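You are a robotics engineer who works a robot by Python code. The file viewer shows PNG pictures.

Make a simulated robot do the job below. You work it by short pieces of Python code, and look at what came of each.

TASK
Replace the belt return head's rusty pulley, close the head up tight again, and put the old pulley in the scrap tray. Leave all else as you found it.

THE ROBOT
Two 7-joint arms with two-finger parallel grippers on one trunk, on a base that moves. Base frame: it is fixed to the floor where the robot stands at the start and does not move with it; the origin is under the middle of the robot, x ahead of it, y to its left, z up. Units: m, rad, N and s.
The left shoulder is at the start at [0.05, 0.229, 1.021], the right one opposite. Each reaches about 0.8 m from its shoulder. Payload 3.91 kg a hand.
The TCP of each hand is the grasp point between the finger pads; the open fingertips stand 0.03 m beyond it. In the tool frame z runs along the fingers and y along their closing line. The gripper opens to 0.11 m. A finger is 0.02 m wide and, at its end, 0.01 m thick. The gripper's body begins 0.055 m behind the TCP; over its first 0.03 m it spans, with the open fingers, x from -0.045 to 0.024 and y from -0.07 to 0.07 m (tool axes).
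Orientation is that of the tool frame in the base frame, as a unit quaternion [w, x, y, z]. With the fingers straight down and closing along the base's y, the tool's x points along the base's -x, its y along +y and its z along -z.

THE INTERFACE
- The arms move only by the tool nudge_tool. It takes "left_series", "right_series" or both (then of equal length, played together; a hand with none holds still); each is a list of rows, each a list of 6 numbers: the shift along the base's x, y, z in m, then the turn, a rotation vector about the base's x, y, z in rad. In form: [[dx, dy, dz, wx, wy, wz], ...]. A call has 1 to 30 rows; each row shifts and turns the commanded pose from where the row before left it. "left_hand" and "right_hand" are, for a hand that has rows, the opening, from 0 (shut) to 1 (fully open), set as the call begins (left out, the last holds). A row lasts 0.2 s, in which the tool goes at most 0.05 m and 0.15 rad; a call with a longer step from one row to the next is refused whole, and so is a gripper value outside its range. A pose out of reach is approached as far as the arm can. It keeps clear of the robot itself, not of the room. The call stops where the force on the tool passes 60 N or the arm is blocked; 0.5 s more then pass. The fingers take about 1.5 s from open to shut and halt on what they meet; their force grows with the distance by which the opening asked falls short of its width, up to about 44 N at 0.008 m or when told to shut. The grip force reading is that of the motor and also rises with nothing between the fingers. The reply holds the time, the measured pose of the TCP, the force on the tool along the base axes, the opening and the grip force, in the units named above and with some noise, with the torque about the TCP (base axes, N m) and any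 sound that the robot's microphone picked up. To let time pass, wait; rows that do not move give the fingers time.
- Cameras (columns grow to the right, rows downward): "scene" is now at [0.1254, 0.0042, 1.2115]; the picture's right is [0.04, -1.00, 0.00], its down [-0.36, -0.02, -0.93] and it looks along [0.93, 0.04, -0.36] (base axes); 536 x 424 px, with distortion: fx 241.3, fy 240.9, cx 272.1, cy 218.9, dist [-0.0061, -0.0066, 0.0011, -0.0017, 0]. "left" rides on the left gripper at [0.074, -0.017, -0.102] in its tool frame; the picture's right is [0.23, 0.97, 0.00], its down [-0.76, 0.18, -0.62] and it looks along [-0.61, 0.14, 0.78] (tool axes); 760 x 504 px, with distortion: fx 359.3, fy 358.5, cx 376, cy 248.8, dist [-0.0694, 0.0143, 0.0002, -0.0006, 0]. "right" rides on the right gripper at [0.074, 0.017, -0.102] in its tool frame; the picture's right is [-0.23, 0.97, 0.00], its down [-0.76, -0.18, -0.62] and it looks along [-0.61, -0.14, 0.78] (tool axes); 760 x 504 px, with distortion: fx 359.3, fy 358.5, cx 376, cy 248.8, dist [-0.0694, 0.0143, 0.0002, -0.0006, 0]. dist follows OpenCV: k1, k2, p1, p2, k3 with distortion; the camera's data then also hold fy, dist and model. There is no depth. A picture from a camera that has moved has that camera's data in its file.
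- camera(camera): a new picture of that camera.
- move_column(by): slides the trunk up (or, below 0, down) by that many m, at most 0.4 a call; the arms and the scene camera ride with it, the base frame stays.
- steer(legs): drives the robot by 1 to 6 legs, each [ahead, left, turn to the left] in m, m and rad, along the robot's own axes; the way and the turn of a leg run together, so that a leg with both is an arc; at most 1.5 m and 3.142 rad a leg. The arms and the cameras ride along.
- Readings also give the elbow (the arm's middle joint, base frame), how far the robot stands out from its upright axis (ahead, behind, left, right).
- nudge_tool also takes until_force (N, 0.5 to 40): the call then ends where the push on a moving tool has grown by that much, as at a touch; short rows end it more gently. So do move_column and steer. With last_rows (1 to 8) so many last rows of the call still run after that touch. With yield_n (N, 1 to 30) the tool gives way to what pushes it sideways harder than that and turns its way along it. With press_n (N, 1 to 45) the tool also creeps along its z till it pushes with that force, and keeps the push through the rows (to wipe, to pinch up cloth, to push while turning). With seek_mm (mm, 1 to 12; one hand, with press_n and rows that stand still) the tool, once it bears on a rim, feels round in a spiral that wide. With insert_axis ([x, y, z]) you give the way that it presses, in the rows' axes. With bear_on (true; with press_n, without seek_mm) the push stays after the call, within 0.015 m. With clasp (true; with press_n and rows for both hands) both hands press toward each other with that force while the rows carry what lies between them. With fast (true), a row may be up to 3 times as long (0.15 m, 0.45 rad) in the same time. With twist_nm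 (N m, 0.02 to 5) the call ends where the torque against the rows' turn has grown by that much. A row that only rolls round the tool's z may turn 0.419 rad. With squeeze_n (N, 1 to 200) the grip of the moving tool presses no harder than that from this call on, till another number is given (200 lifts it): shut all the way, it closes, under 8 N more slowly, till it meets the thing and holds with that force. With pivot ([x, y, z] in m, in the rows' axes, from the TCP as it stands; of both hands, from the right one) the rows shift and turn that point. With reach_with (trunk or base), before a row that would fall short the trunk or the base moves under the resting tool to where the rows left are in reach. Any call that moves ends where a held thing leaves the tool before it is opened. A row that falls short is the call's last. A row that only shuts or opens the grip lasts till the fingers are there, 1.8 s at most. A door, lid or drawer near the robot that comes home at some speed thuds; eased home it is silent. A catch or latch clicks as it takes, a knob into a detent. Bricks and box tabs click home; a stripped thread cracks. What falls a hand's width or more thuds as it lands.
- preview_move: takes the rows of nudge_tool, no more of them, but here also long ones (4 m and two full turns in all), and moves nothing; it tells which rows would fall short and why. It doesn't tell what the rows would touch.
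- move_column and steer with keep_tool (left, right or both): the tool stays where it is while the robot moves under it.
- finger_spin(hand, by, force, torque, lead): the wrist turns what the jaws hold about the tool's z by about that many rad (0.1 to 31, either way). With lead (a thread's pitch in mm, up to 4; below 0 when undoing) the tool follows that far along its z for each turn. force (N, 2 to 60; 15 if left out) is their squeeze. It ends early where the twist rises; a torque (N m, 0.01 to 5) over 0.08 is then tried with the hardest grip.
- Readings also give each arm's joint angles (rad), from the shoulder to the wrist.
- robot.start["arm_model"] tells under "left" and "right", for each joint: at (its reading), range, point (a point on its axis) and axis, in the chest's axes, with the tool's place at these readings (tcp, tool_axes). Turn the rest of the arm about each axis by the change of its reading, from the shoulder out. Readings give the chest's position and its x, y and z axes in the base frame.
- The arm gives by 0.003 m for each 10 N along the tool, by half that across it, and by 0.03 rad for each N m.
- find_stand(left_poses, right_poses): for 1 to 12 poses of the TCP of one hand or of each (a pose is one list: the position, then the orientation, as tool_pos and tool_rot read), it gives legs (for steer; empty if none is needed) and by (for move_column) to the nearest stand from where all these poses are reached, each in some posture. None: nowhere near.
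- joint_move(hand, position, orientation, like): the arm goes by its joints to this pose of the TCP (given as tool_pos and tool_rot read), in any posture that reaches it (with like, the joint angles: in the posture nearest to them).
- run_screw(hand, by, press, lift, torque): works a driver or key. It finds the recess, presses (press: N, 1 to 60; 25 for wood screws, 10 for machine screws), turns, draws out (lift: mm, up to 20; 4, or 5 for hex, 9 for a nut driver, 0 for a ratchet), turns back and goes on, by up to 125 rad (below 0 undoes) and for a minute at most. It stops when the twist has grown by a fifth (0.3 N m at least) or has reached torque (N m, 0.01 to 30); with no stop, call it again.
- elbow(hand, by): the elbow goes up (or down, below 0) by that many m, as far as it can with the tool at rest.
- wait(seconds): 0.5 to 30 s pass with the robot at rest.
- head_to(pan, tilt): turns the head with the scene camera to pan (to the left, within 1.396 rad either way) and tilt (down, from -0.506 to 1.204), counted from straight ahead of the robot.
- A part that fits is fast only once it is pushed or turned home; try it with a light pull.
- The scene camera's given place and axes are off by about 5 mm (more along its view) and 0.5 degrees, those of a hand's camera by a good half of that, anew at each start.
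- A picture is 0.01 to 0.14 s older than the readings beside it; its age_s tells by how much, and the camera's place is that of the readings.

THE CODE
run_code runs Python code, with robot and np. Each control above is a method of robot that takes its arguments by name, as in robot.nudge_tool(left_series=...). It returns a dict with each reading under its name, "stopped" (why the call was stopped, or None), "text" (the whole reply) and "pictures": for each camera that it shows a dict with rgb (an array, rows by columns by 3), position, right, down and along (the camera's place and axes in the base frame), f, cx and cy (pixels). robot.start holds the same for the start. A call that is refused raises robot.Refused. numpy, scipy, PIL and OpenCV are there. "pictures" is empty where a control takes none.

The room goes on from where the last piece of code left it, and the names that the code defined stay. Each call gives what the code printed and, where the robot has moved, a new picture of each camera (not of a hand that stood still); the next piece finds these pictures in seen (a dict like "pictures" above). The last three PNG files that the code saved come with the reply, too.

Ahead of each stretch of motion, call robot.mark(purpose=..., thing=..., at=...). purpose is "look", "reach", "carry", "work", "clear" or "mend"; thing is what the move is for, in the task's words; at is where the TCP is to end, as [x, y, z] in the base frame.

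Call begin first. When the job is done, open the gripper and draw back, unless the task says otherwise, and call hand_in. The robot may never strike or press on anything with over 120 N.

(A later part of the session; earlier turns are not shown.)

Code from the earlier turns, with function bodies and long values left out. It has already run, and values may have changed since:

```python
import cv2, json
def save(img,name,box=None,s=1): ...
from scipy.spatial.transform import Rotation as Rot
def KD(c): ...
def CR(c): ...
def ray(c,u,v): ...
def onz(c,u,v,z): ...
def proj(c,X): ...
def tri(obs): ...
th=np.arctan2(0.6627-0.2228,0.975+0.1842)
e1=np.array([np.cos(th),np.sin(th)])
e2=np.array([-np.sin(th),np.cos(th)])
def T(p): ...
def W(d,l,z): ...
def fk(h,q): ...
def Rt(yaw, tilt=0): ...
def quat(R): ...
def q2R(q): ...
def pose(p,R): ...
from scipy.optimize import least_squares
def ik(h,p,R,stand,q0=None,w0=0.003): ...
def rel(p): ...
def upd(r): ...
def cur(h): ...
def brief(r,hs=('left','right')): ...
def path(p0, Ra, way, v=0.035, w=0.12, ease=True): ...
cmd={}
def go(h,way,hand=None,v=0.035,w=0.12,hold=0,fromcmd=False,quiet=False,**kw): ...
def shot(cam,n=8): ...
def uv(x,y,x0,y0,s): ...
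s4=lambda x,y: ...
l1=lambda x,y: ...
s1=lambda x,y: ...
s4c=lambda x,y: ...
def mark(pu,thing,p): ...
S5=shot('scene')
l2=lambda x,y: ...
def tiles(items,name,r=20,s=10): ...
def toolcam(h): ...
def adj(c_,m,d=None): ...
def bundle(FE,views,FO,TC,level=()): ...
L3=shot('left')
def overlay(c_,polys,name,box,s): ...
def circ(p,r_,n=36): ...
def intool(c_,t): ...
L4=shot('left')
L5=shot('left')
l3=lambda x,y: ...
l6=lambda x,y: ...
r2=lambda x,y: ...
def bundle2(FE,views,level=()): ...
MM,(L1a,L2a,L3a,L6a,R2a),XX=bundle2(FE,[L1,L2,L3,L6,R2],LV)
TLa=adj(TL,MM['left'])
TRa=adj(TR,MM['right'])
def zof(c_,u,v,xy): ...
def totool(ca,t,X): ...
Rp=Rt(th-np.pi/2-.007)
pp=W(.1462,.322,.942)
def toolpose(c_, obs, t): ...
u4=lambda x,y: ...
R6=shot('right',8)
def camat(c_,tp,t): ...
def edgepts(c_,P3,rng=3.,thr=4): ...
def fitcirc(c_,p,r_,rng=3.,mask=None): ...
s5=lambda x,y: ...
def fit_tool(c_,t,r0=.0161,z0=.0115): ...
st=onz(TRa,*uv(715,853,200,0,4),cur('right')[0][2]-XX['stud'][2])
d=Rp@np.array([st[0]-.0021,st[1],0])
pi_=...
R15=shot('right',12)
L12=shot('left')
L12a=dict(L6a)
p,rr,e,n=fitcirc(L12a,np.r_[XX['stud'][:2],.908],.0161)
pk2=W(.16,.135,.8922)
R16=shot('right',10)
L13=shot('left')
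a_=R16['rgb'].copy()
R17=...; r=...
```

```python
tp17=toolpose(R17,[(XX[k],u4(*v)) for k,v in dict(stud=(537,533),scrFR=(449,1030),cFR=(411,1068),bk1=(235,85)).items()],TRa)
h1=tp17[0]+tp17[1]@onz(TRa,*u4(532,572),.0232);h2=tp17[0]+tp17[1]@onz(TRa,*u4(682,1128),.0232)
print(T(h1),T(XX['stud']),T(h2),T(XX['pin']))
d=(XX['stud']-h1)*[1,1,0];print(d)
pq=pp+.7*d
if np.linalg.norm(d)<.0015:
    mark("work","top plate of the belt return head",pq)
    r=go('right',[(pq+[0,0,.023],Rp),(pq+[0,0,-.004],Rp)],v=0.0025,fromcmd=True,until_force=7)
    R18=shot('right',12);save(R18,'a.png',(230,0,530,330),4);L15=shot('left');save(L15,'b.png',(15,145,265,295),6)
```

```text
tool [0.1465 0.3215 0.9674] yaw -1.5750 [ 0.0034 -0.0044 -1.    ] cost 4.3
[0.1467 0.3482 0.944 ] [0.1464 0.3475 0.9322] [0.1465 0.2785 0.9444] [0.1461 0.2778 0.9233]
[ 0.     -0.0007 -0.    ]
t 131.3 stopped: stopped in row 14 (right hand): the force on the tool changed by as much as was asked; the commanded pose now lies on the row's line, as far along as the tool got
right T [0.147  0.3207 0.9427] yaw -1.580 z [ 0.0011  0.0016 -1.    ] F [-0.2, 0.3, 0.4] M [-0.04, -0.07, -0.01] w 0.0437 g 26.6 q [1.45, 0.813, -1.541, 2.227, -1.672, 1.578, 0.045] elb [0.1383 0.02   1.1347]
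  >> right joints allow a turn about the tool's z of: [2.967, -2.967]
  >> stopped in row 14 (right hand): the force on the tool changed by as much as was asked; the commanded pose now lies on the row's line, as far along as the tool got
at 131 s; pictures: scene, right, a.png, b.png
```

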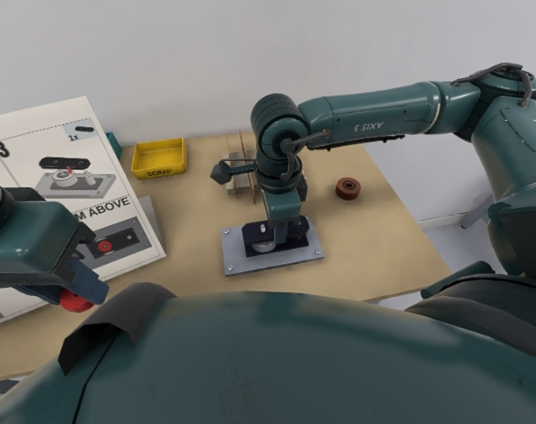

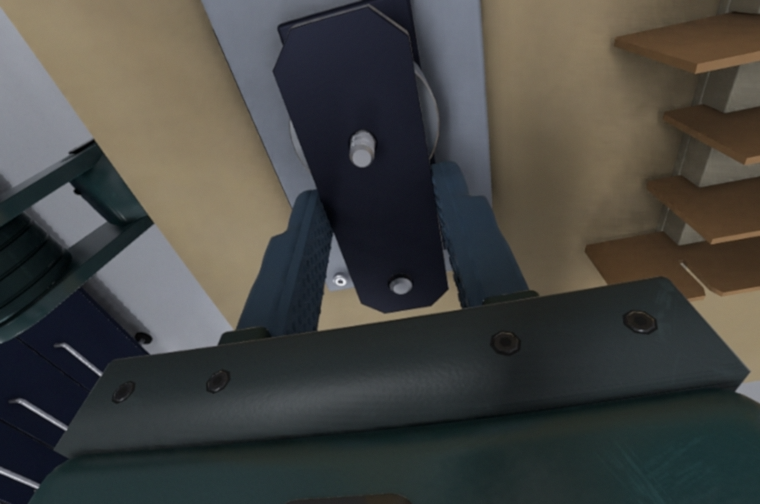

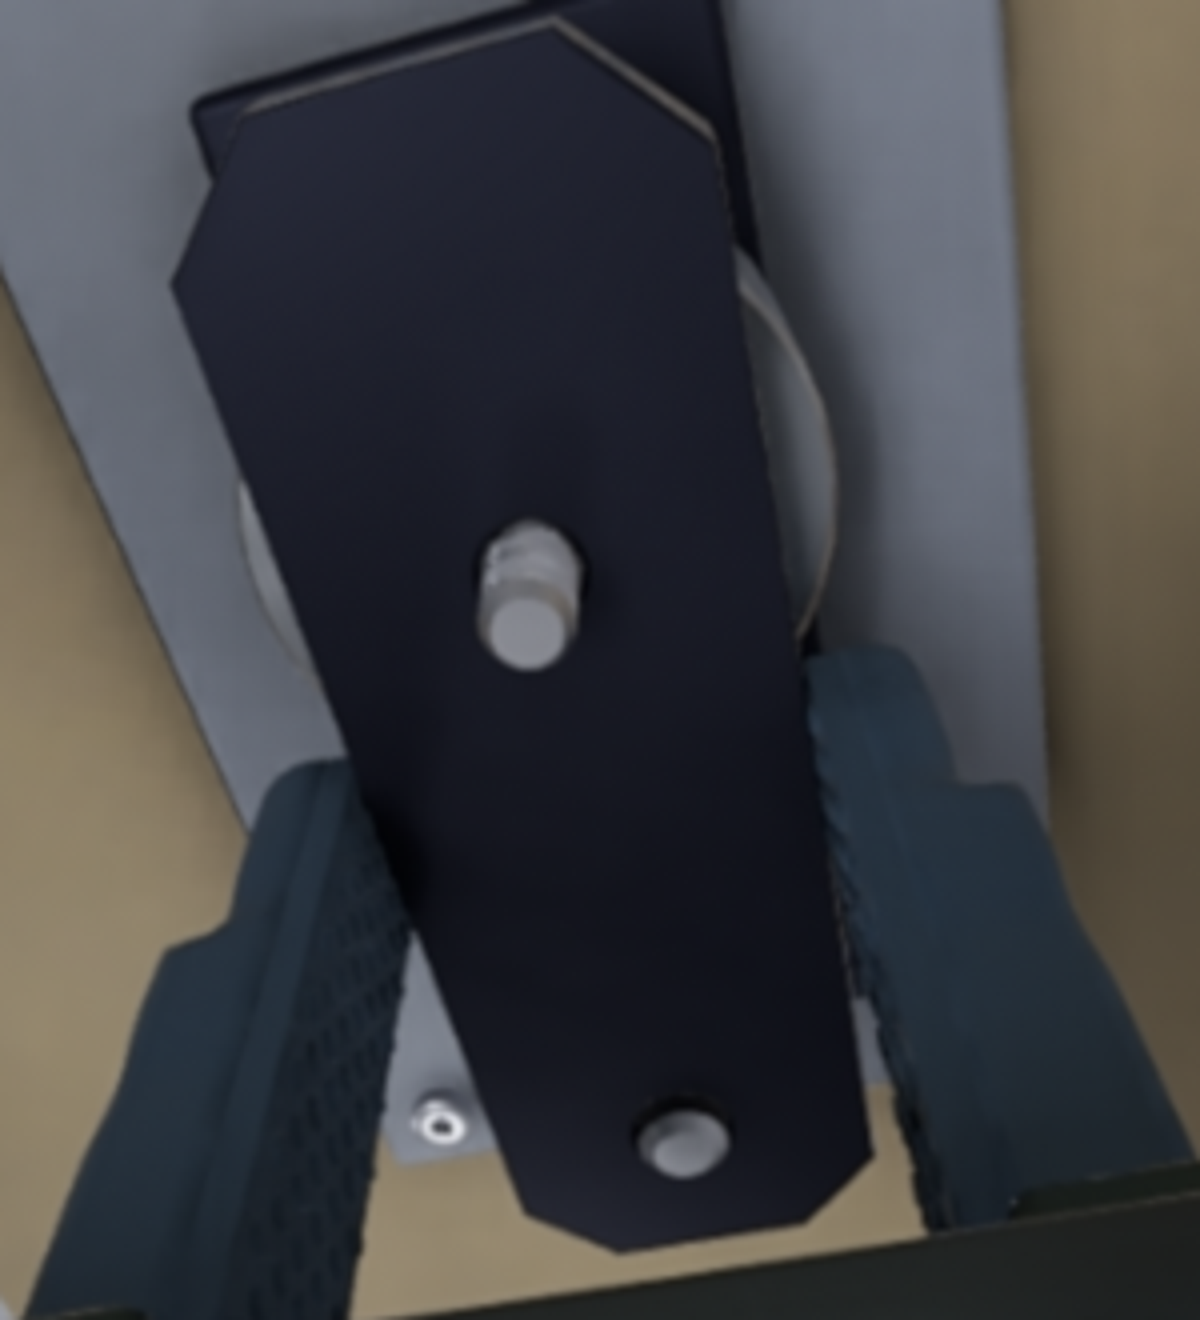

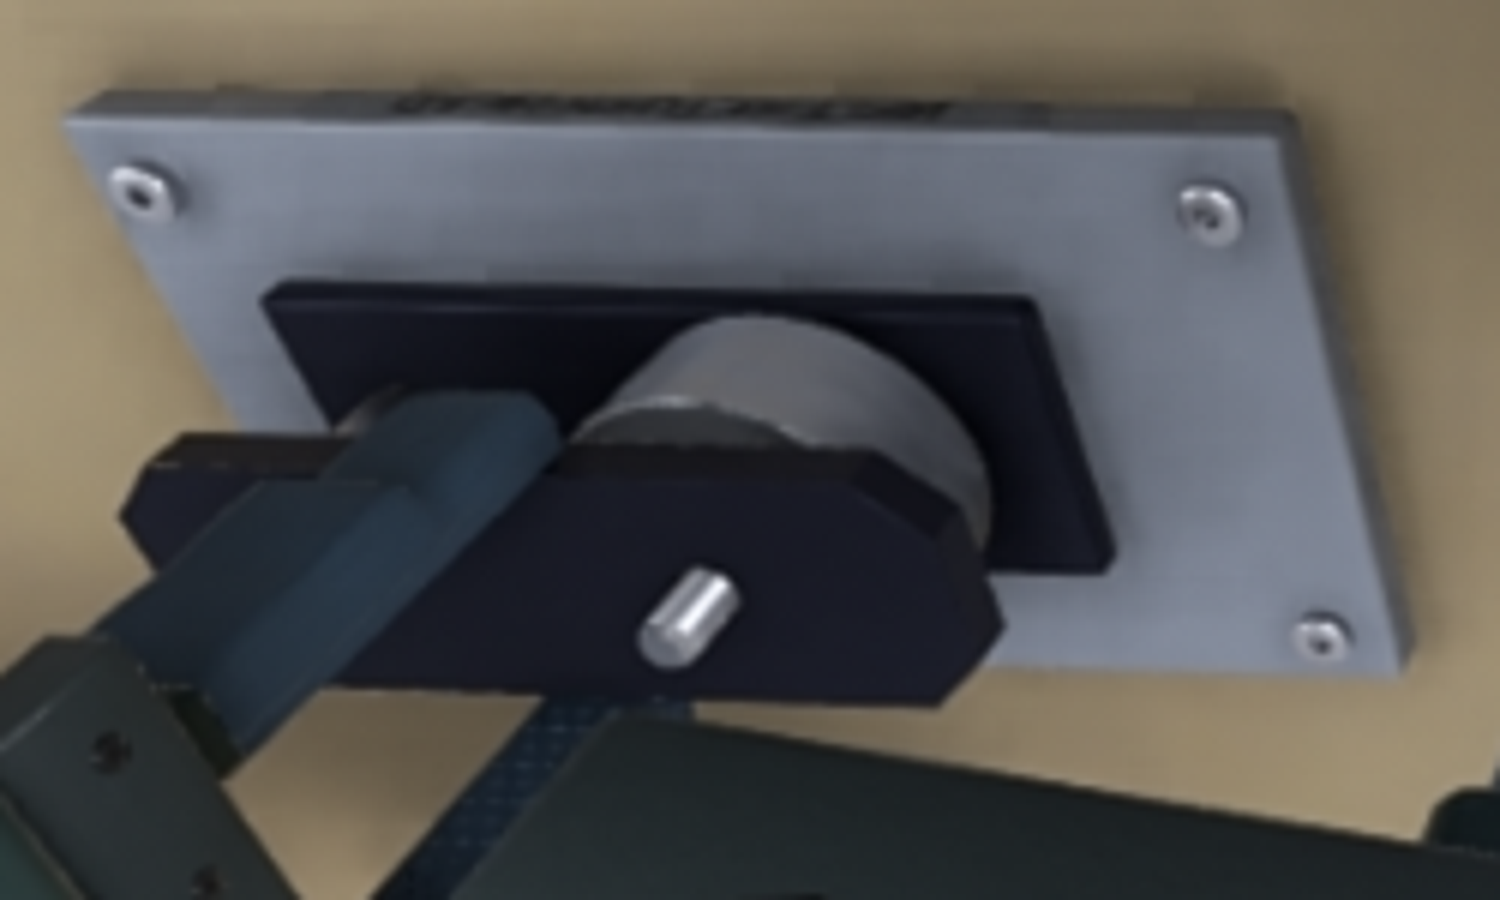

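```python
L15=shot('left',16)
ang=np.linspace(0,2*np.pi,120,endpoint=False);UC=np.stack([np.cos(ang),np.sin(ang),0*ang],1)
def nutcurves(x,g):
    R=Rot.from_rotvec([x[3],x[4],0]).as_matrix()
    return [(UC*g[0])@R.T+x[:3],(UC*g[1])@R.T+x[:3],(UC*g[3]+[0,0,g[2]])@R.T+x[:3],(UC*g[4])@R.T+x[:3]]
dn=UC@np.array([.974,-.225,0])
masks=[dn<-.35,np.ones(120,bool),dn>.55,dn>.45]
def nutres(c_,x,g,E):
    out=[]
    for P_,(e_,ok),m in zip(nutcurves(x,g),E,masks):
        q=proj(c_,P_);tn=np.roll(q,-1,0)-np.roll(q,1,0);nr=np.stack([tn[:,1],-tn[:,0]],1);nr/=np.linalg.norm(nr,axis=1)[:,None]
        out.append((((q-e_)*nr).sum(1))[ok&m]/.3)
    return np.concatenate(out)
def fitnut(im,x,g,freeg=False):
    c_=intool(im,TLa);x=np.array(x,float);g=np.array(g,float);x0=x.copy()
    for rng in (2.5,1.5,1.2):
        E=[edgepts(c_,P_,rng,thr=2.5) for P_ in nutcurves(x,g)]
        if freeg:
            s=least_squares(lambda y:nutres(c_,np.r_[y[:2],x0[2:]],y[2:],E),np.r_[x[:2],g],loss='cauchy',x_scale=1e-3);x[:2]=s.x[:2];g=s.x[2:]
        else:
            s=least_squares(lambda y:nutres(c_,y,g,E),x,loss='cauchy',x_scale=[1e-3]*3+[.02]*2);x=s.x
    print(x,g,'med',np.median(abs(s.fun))*.3,len(s.fun));return x,g
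x3,g=fitnut(L3,[.0008,0,.0148,0,0],[.0175,.005,.013,.0175,.0173],True)
x4,_=fitnut(L4,[.0008,0,.016,0,0],g)
x5,_=fitnut(L5,[.0008,0,.016,0,0],g)
for t0 in (0,-.05):
    x6,_=fitnut(L15,[.0005,0,.0205,0,t0],g)
overlay(intool(L3,TLa),[P_[m][::2] for P_,m in zip(nutcurves(x3,g),masks)],'a.png',(315,140,445,260),8)
overlay(intool(L15,TLa),[P_[m][::2] for P_,m in zip(nutcurves(x6,g),masks)],'b.png',(315,140,445,260),8)
S7=shot('scene',12);save(S7,'c.png',(20,250,130,330),10)
```

```text
[ 0.0003 -0.      0.0148  0.      0.    ] [0.0171 0.0051 0.0124 0.0177 0.0179] med 0.10374577537995751 233
[ 0.0003  0.0001  0.0161  0.0035 -0.0006] [0.0171 0.0051 0.0124 0.0177 0.0179] med 0.10099834696682812 218
[ 0.     -0.0001  0.0157 -0.0033 -0.0146] [0.0171 0.0051 0.0124 0.0177 0.0179] med 0.11913466232655366 218
[-0.0005  0.      0.0215  0.0136 -0.0195] [0.0171 0.0051 0.0124 0.0177 0.0179] med 0.1281321108960527 228
[-0.0005 -0.      0.0215  0.0134 -0.0196] [0.0171 0.0051 0.0124 0.0177 0.0179] med 0.10861158177927212 228
at 131 s; pictures: a.png, b.png, c.png
```

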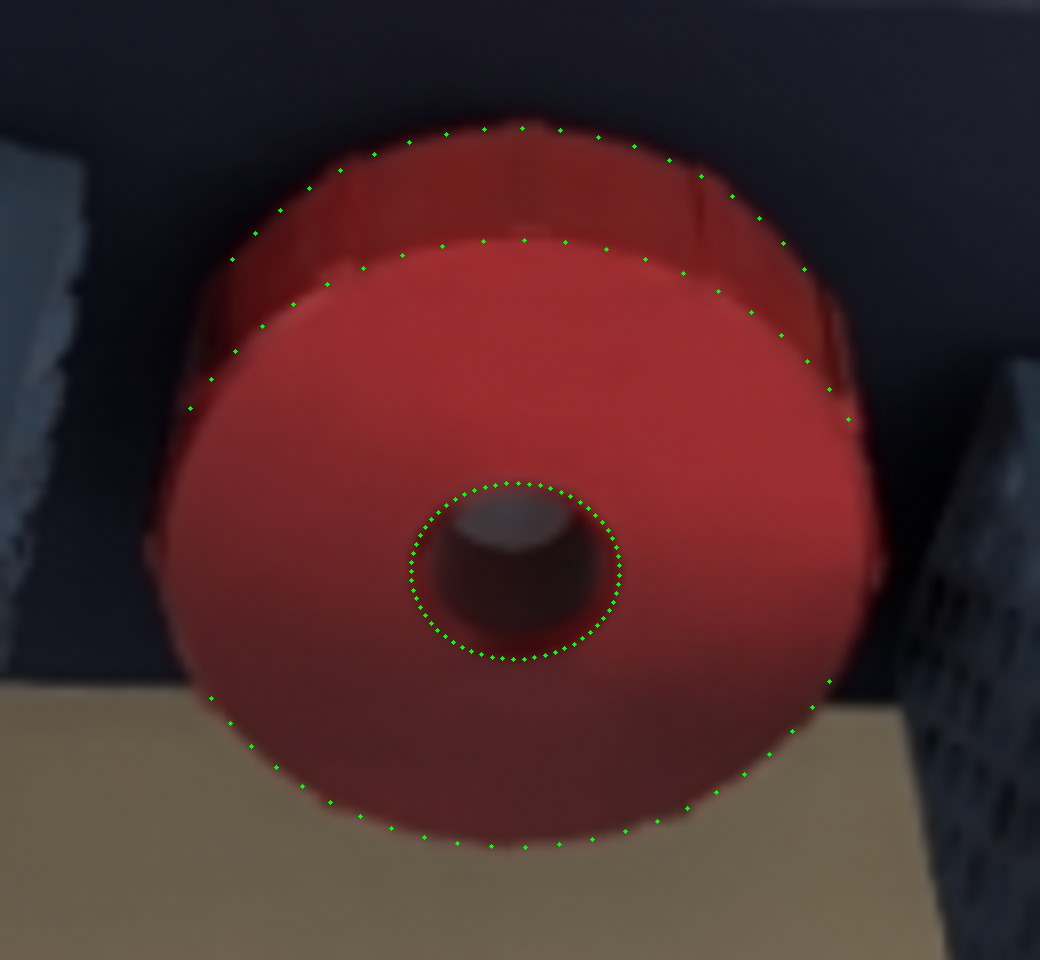

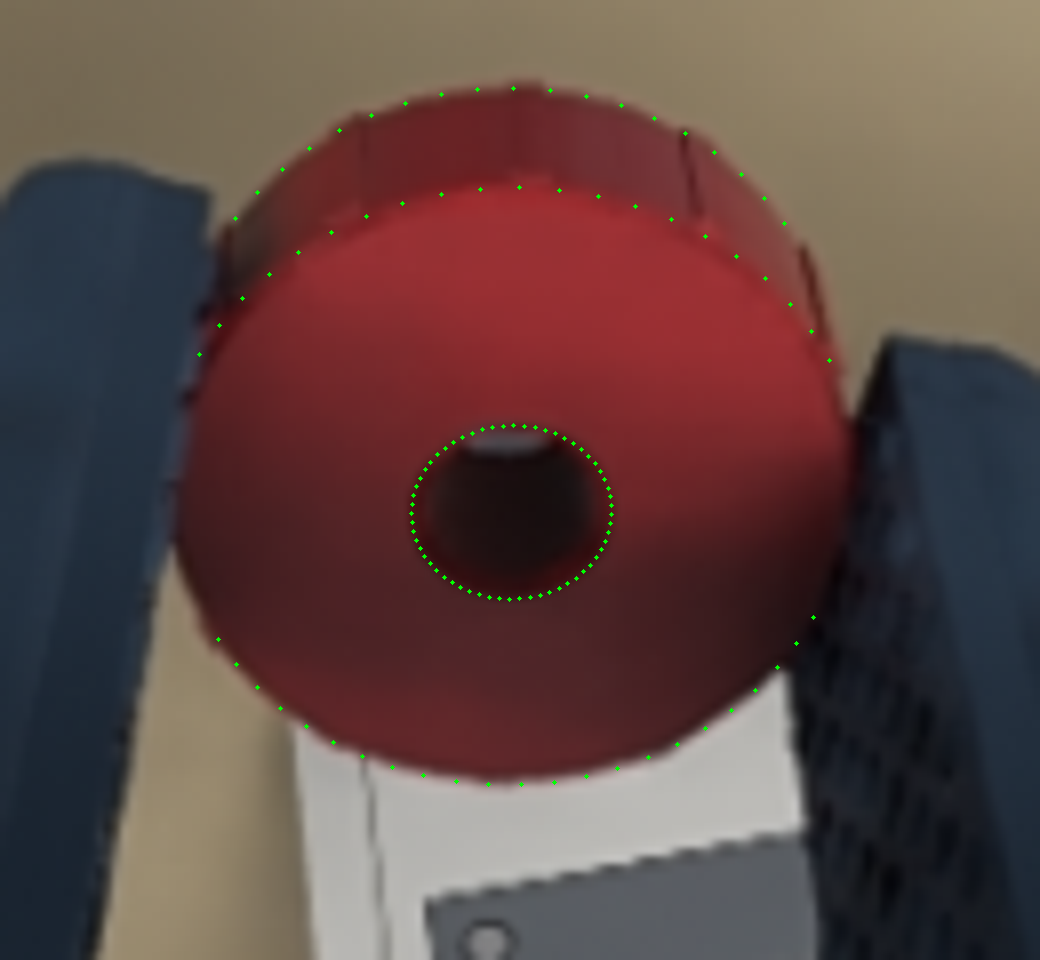

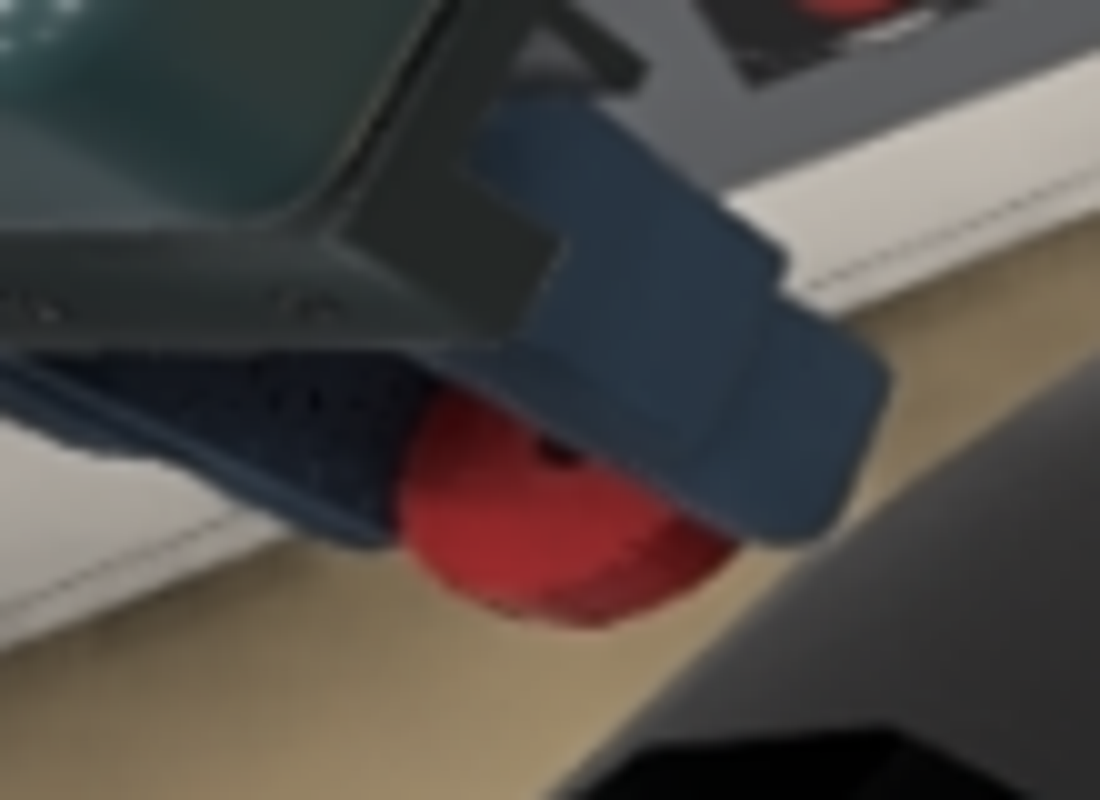

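```python
R16a=adj(R16,MM['right']);p,rr,e,n=fitcirc(R16a,onz(R16a,650,215,.8848),.0161,rng=5);print(T(p),rr,e,n)
print('support',T(onz(L1a,652,181,.861)),T(onz(L2a,604,316,.861)),T(onz(L2a,643,145,.868)))
for u,v in [(725,219),(740,282),(627,330)]: print(T(onz(L1a,u,v,.891)))
print('tray bottom',T(onz(L1a,701,205,.861)))
tl=.72;yg=.15;Rg=Rt(th+yg,tl)
oldc=W(.258,.1152,.873)
def tcp_for(cen,yaw,z): return np.r_[cen[:2]-.0158*np.array([np.cos(th+yaw),np.sin(th+yaw)]),z]
pgo=tcp_for(oldc,yg,.895)
pR,RR=cur('right');pL,RL=cmd['left']
rrows=path(pR,Rp,[(pR+[0,0,.025],Rp),(W(.18,.21,.99),Rt(th-.8,.25)),(pgo+[0,0,.065],Rt(th+yg-.1,tl-.05)),(pgo+[0,0,.04],Rg)],v=.03,w=.14)
Rn=Rt(th+.6)@Rot.from_rotvec([0,.012,0]).as_matrix()
nb=np.array([-.0009,0,.0425])
pn2=np.r_[W(.1467,.3478,0)[:2],.9322+.006]-Rn@nb;print(T(pn2))
lrows=path(pL,RL,[(W(.135,.365,1.015),Rt(th+.55)),(pn2+[0,0,.015],Rn),(pn2,Rn)],v=.028)
n=max(len(rrows),len(lrows)+7);lrows=[[0.]*6]*(n-len(lrows))+lrows;rrows+=[[0.]*6]*(n-len(rrows))
print(np.array([np.linalg.norm((pL+np.sum(lrows[:i+1],0)[:3]-pR-np.sum(rrows[:i+1],0)[:3])[:2]) for i in range(n)]))
print(robot.preview_move(left_series=lrows,right_series=rrows)['text'])
yt=.55;Rtr=Rt(th+yt,tl);ptr=tcp_for(W(.472,.575,0),yt,.897)
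way=[(pR+[0,0,.025],Rp),(W(.18,.21,.99),Rt(th-.8,.25)),(pgo+[0,0,.04],Rg),(pgo,Rg),(W(.27,.13,1.01),Rg),(W(.44,.45,1.01),Rtr),(ptr+[0,0,.06],Rtr),(ptr,Rtr)]
rows=[];a=(pR,Rp)
for b in way: rows.append([float(x) for x in np.r_[b[0]-a[0],Rot.from_matrix(b[1]@a[1].T).as_rotvec()]]);a=b
print(robot.preview_move(right_series=rows)['text'])
```

```text
[0.2574 0.115  0.8848] 0.0159509737282865 0.050349381893907 90
support [0.3525 0.5988 0.861 ] [0.3519 0.6013 0.861 ] [0.1603 0.5444 0.868 ]
[0.4177 0.6392 0.891 ]
[0.5341 0.6429 0.891 ]
[0.5354 0.51   0.891 ]
tray bottom [0.4178 0.6359 0.861 ]
[0.1464 0.3476 0.9807]
[0.2798 0.2913 0.3098 0.3284 0.347  0.3656 0.3843 0.3891 0.3801 0.3711
 0.362  0.353  0.344  0.335  0.3198 0.2947 0.2708 0.2536 0.2536]
every row is in reach
every row is in reach
at 131 s; pictures: scene
```

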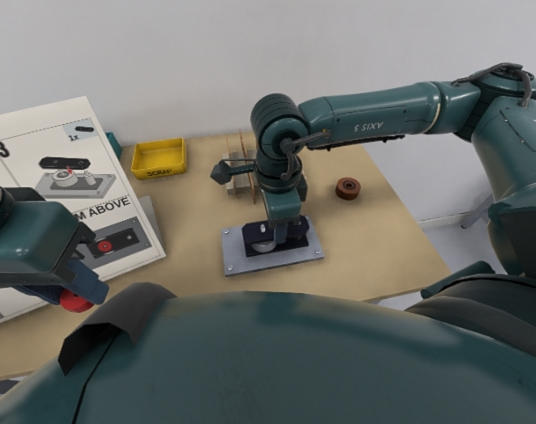

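```python
mark("clear","top plate of the belt return head",pR+[0,0,.025])
r=upd(robot.nudge_tool(right_series=[[0.]*6],right_hand=0.66))
mark("carry","thumb nut of the belt return head",pn2)
r=upd(robot.nudge_tool(left_series=lrows,right_series=rrows));brief(r)
cmd['left']=(pn2,Rn);cmd['right']=(pgo+[0,0,.04],Rg)
L16=shot('left',10);x7,_=fitnut(L16,x6,g);save(L16,'a.png',(150,0,600,300),3.3)
```

```text
t 136.4 stopped: None
left T [0.1462 0.348  0.9795] yaw 0.600 z [-0.0096 -0.0118 -0.9999] F [-0.3, 0.3, 0.3] M [-0.01, 0.03, 0.03] w 0.0336 g 42.4 q [1.62, -0.096, -1.587, 1.562, 1.634, -1.545, 2.061] elb [0.0974 0.6439 1.1758]
right T [0.2407 0.1142 0.935 ] yaw 0.149 z [ 0.5784  0.3191 -0.7507] F [0.3, -0.6, 0.6] M [-0.02, 0.01, 0.01] w 0.0725 g 0.0 q [1.351, 1.663, -1.703, 2.356, -2.464, 0.862, -2.049] elb [-0.072  -0.1207  1.1609]
  >> left joints allow a turn about the tool's z of: [5.061, -0.873]
  >> right joints allow a turn about the tool's z of: [5.061, -0.873]
[-0.0003 -0.0001  0.0212  0.0058 -0.0099] [0.0171 0.0051 0.0124 0.0177 0.0179] med 0.11521200101729483 200
at 136 s; pictures: scene, right, left, a.png
```

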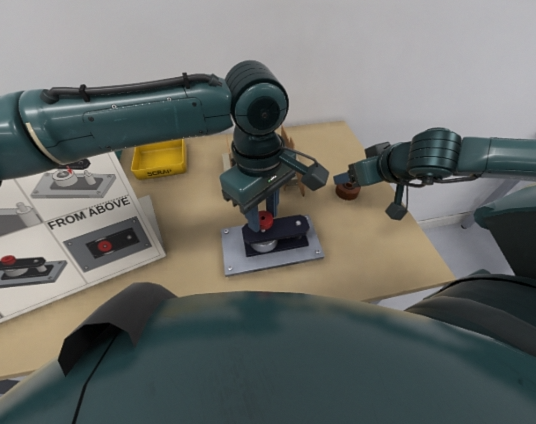

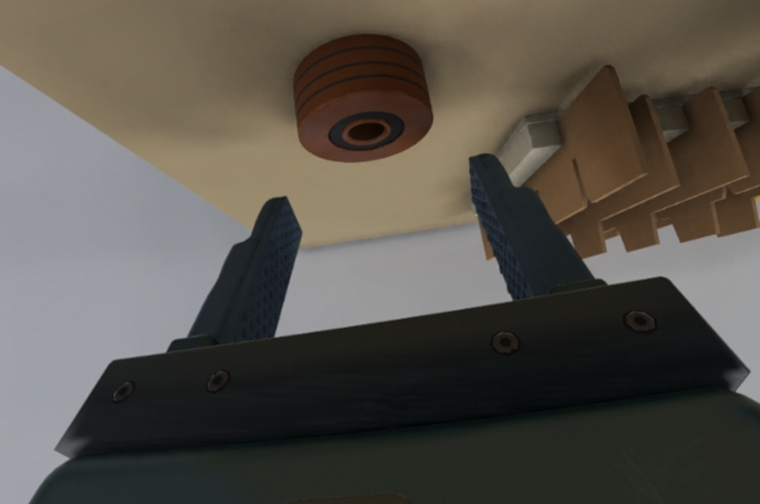

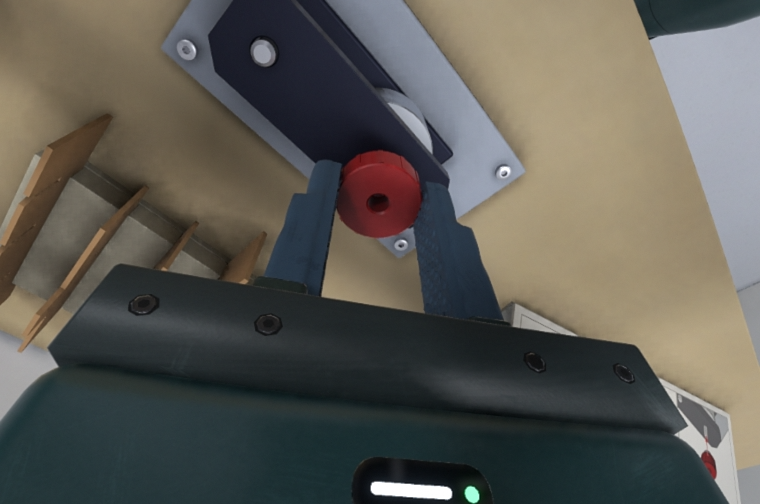

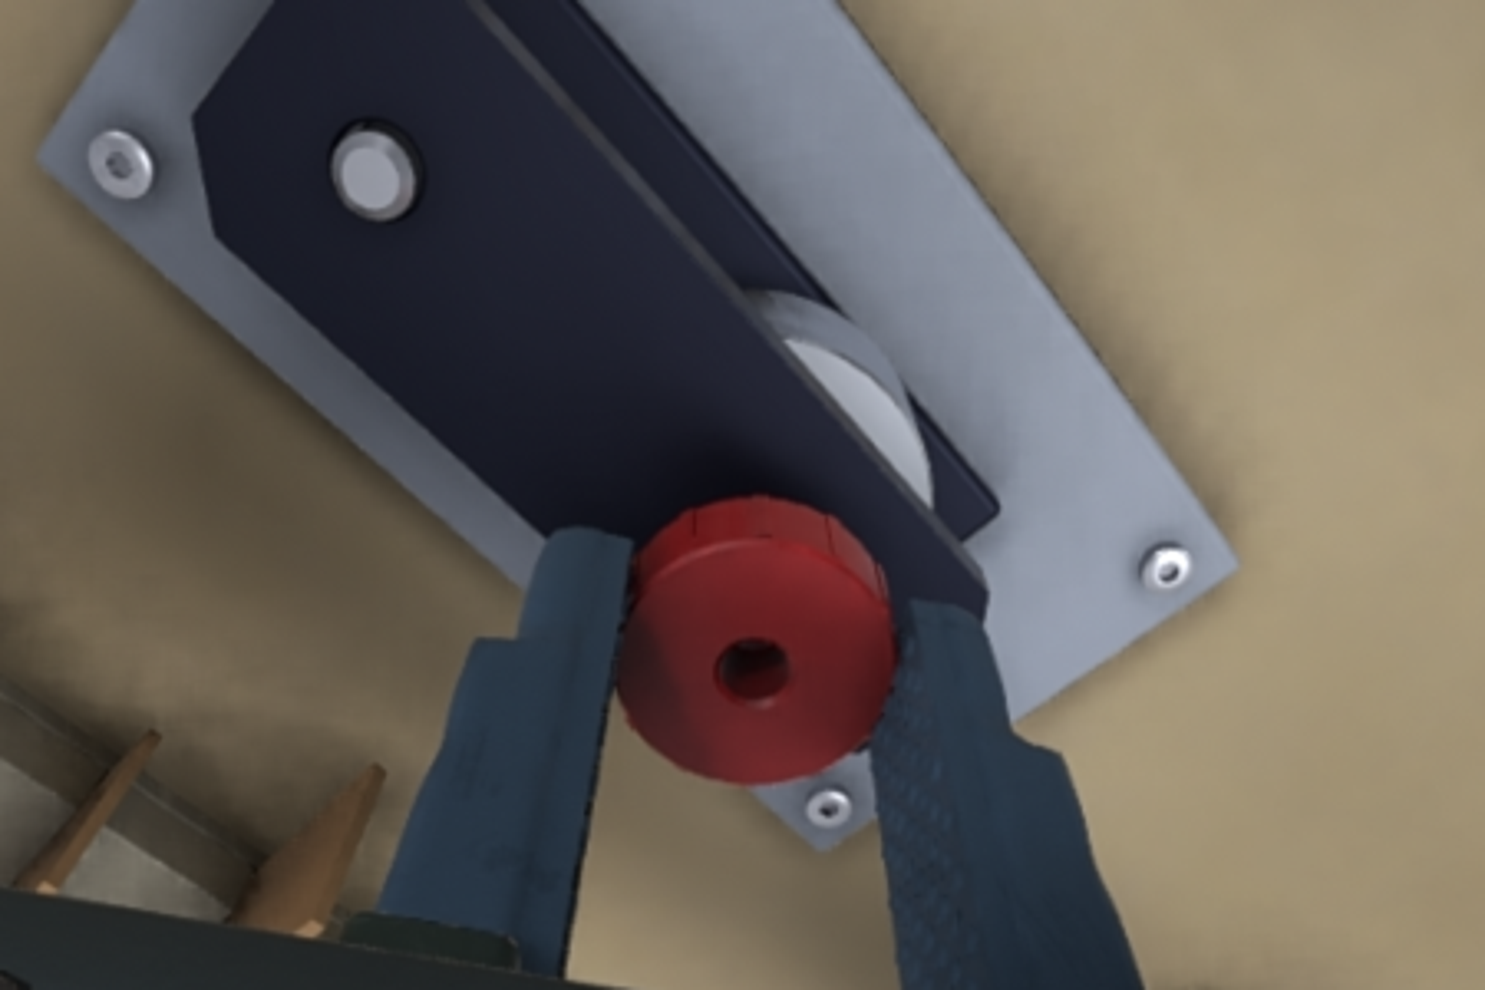

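```python
u3=lambda x,y:uv(x,y,150,0,3.3)
tp16=toolpose(L16,[(XX[k],u3(*v)) for k,v in dict(pin=(371,177),scrBR=(117,164),scrFL=(1168,571),scrBL=(828,809),cBR=(35,157),cFL=(1239,567),cBL=(824,854)).items()],TLa)
nb=np.array([-.0007,-.0002,.0423]);b=tp16[0]+tp16[1]@nb;print(T(b),T(XX['stud']))
d=(W(.1464,.3476,0)-b)*[1,1,0];print(d)
Rn2=Rt(th+.6)@Rot.from_rotvec([0,.004,0]).as_matrix()
pn3=pn2+Rn@nb-Rn2@nb+d
if np.linalg.norm(d)<.002:
    mark("carry","thumb nut of the belt return head",pn3-[0,0,.013])
    r=go('left',[(pn3-[0,0,.002],Rn2),(pn3-[0,0,.018],Rn2)],v=0.0015,fromcmd=True,until_force=4)
    L17=shot('left',10);fitnut(L17,x6,g);save(L17,'a.png',(150,0,600,300),3.3)
```

```text
tool [0.1457 0.3472 0.9796] yaw 0.5994 [-0.01   -0.0116 -0.9999] cost 2.3
[0.1458 0.3471 0.9373] [0.1464 0.3475 0.9322]
[ 0.0004  0.0006 -0.    ]
t 139.4 stopped: stopped in row 13 (left hand): the force on the tool changed by as much as was asked; the commanded pose now lies on the row's line, as far along as the tool got
left T [0.147  0.3485 0.9676] yaw 0.605 z [-0.0062 -0.001  -1.    ] F [0.7, 0.1, 0.0] M [0.04, 0.0, -0.01] w 0.0336 g 42.3 q [1.6, -0.099, -1.609, 1.562, 1.607, -1.531, 2.068] elb [0.0983 0.6454 1.1706]
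  >> left joints allow a turn about the tool's z of: [5.061, -0.873]
  >> stopped in row 13 (left hand): the force on the tool changed by as much as was asked; the commanded pose now lies on the row's line, as far along as the tool got
[-0.0001 -0.0002  0.0207 -0.0128  0.0016] [0.0171 0.0051 0.0124 0.0177 0.0179] med 0.11799948221868568 209
at 139 s; pictures: scene, left, a.png
```

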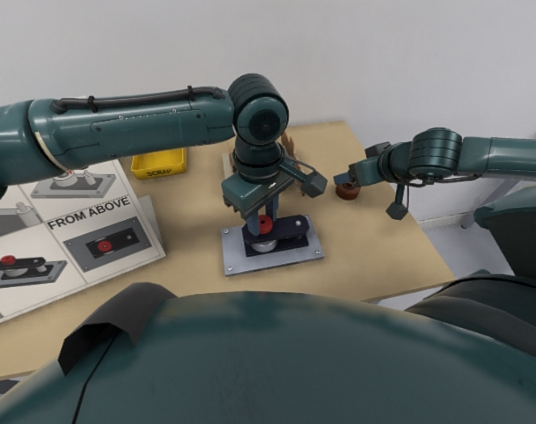

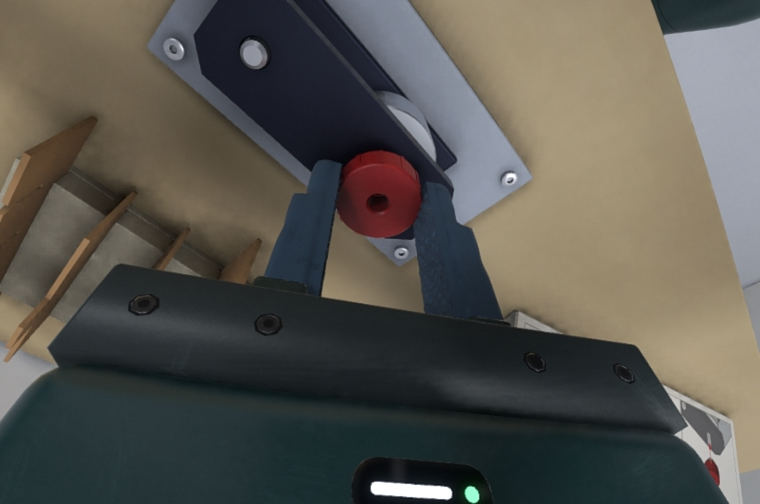

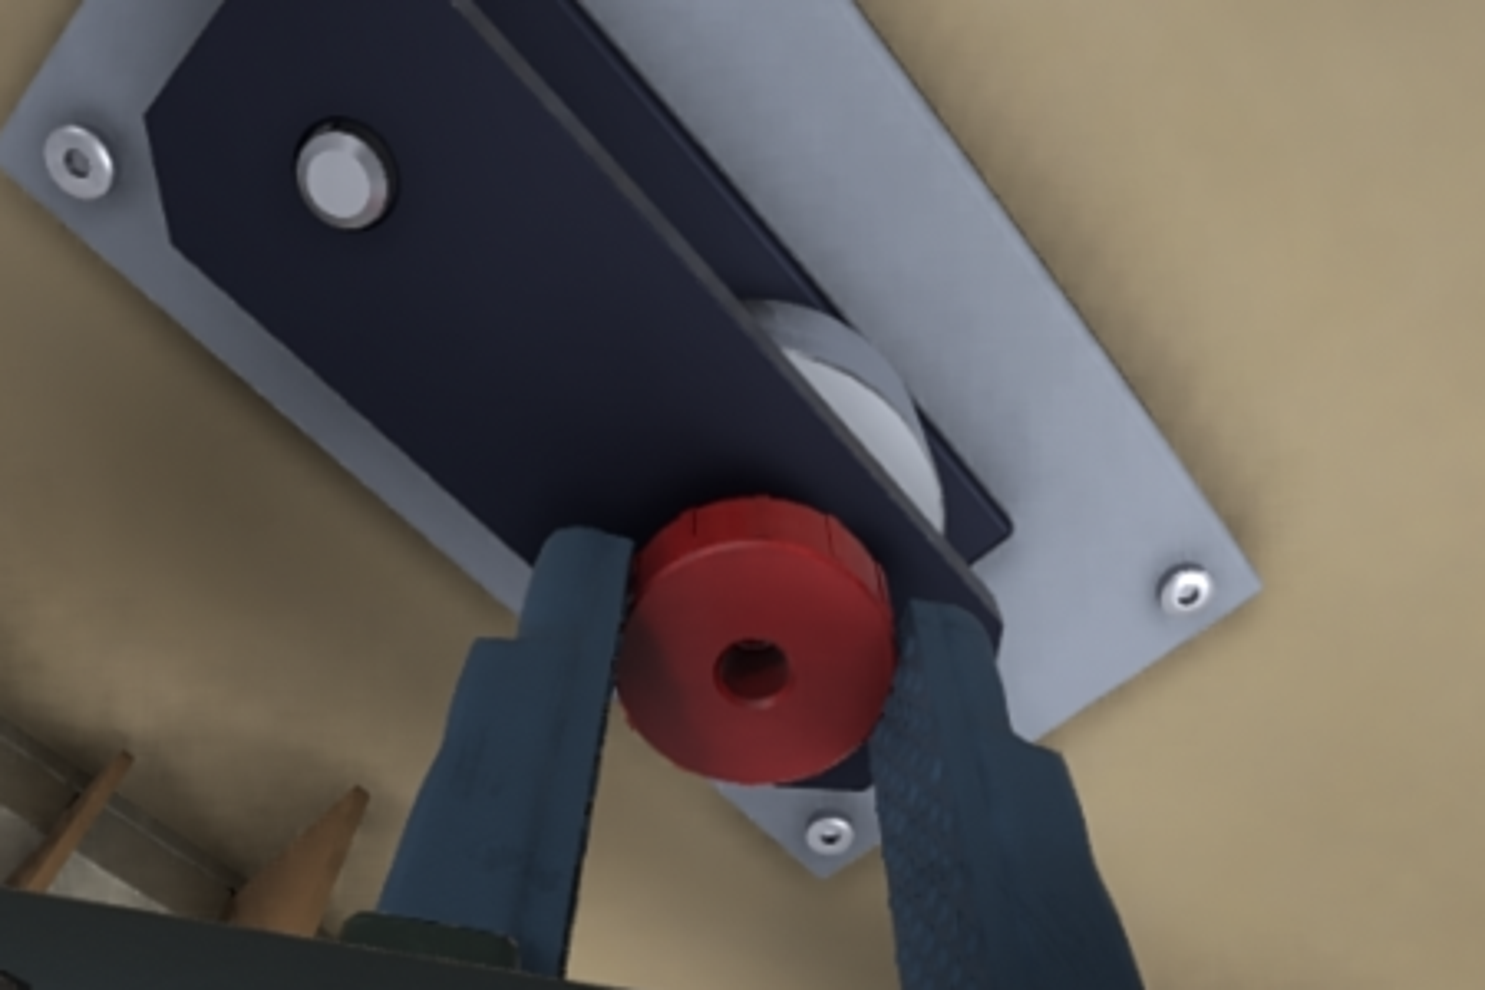

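```python
mark("work","thumb nut of the belt return head",cur('left')[0]-[0,0,.0063])
r=upd(robot.finger_spin(hand='left',by=31,force=20,torque=1.0,lead=1.25));brief(r,('left',))
L18=shot('left',10);x8,_=fitnut(L18,x6,g);save(L18,'a.png',(150,0,600,300),3.3);print('nut top',cur('left')[0][2]-x8[2])
```

```text
t 200.8 stopped: it turns too hard, or the strokes slip, at about 0.57 N m
left T [0.1469 0.3488 0.9646] yaw -3.294 z [-0.0102  0.0009 -0.9999] F [0.4, 0.3, 0.5] M [-0.01, 0.0, -0.05] w 0.0519 g 0.1 q [1.34, -0.119, -1.379, 1.56, 1.344, -1.787, -1.854] elb [0.0912 0.6362 1.0957]
  >> fingers rolled: 25.36
  >> strokes: 10
  >> stopped: it turns too hard, or the strokes slip, at about 0.57 N m
[-0.0021  0.0002  0.0264  0.0469 -0.0208] [0.0171 0.0051 0.0124 0.0177 0.0179] med 0.200151967930889 98
nut top 0.9382232680175642
at 201 s; pictures: scene, left, a.png
```

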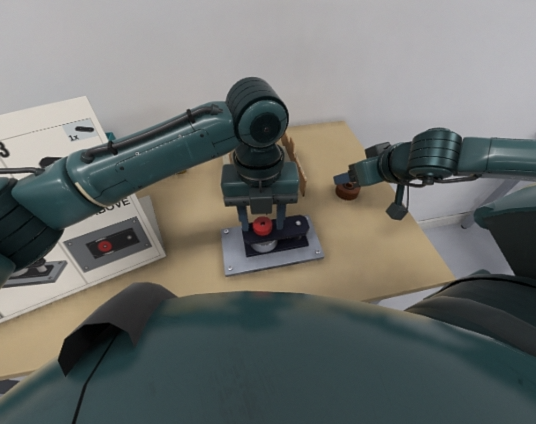

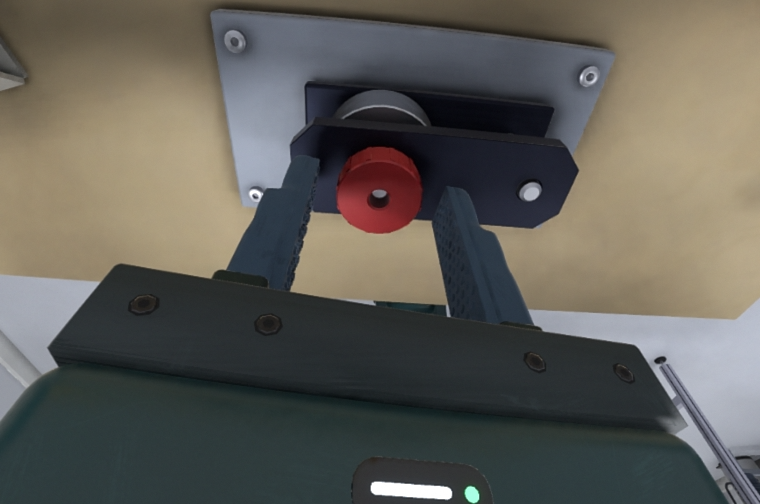

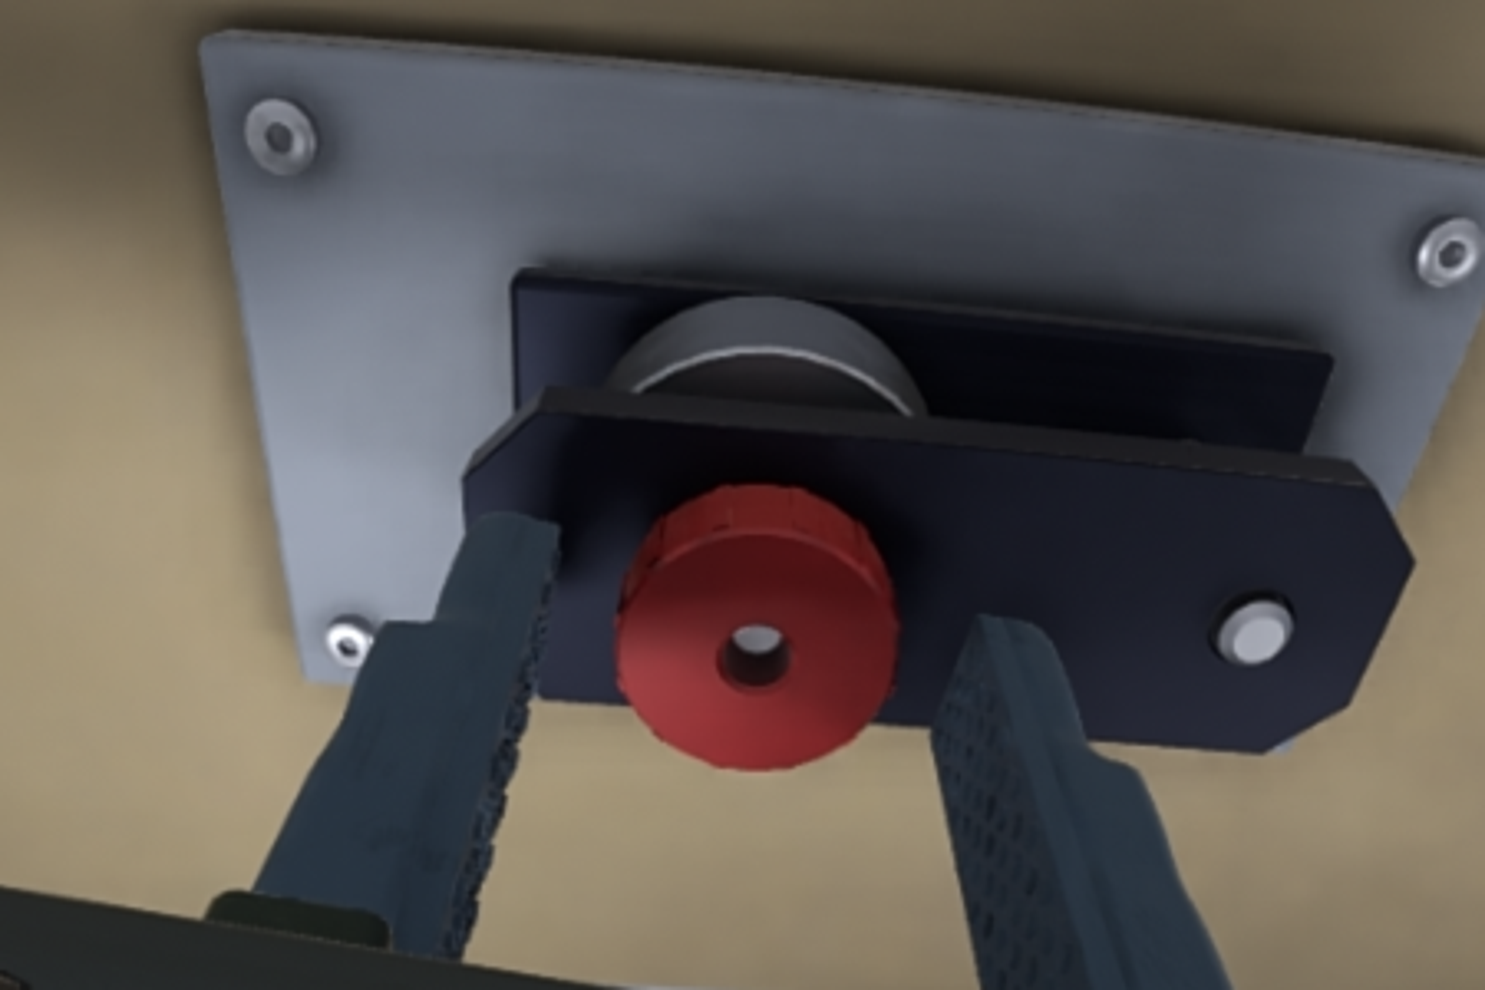

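```python
L18=shot('left',20)
tp18=toolpose(L18,[(XX[k],u3(*v)) for k,v in dict(pin=(1257,637),scrBL=(279,138),scrBR=(1453,256),scrFL=(348,646),cBL=(199,44),cFL=(303,682),p1=(538,409),p2=(462,483),p4=(1415,562),p7=(1350,705),p8=(1265,755),p6=(541,699)).items()],TLa)
x8,_=fitnut(L18,[0,0,.0235,0,0],g);print(T(tp18[0]+tp18[1]@x8[:3]))
L18a=camat(L18,tp18,TLa)
print(T(tp18[0]))
for c_ in (L3a,L18a):
    p,rr,e,n=fitcirc(c_,XX['nut'],.0051,rng=2);print(T(p),rr,e,n)
def rect(c_,z,flip,half=.024,s=30000):
    n=int(2*half*s/2);a=np.linspace(-half,half,n);D,Lf=np.meshgrid(a*flip,a*flip,indexing='ij')
    P_=XX['stud'][:2]+D[...,None]*e1+Lf[...,None]*e2;P_=np.c_[P_.reshape(-1,2),np.full(n*n,z)]
    q=proj(c_,P_).reshape(n,n,2).astype(np.float32);return cv2.remap(c_['rgb'],q[...,0],q[...,1],cv2.INTER_CUBIC)
save(np.hstack([rect(L3a,.9402,1),rect(L18a,.9402,-1)]),'a.png')
save(np.hstack([rect(L3a,.9402,1,.007,100000),rect(L18a,.9402,-1,.007,100000)]),'b.png')
S8=shot('scene',12);save(np.hstack([S5['rgb'][205:265,235:315],S8['rgb'][205:265,235:315]]),'c.png',None,9)
```

```text
tool [0.1464 0.3477 0.9629] yaw -3.2915 [-0.0137  0.001  -0.9999] cost 16.8
[ 0.0007 -0.      0.0225 -0.0012  0.0195] [0.0171 0.0051 0.0124 0.0177 0.0179] med 0.15365773630347557 192
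[0.1468 0.3478 0.9403]
[0.1464 0.3477 0.9629]
[0.1467 0.3477 0.9402] 0.005098020475825191 0.05769140838504401 86
[0.1467 0.3478 0.9402] 0.005023425873194463 0.04373373195022071 63
at 201 s; pictures: a.png, b.png, c.png
```

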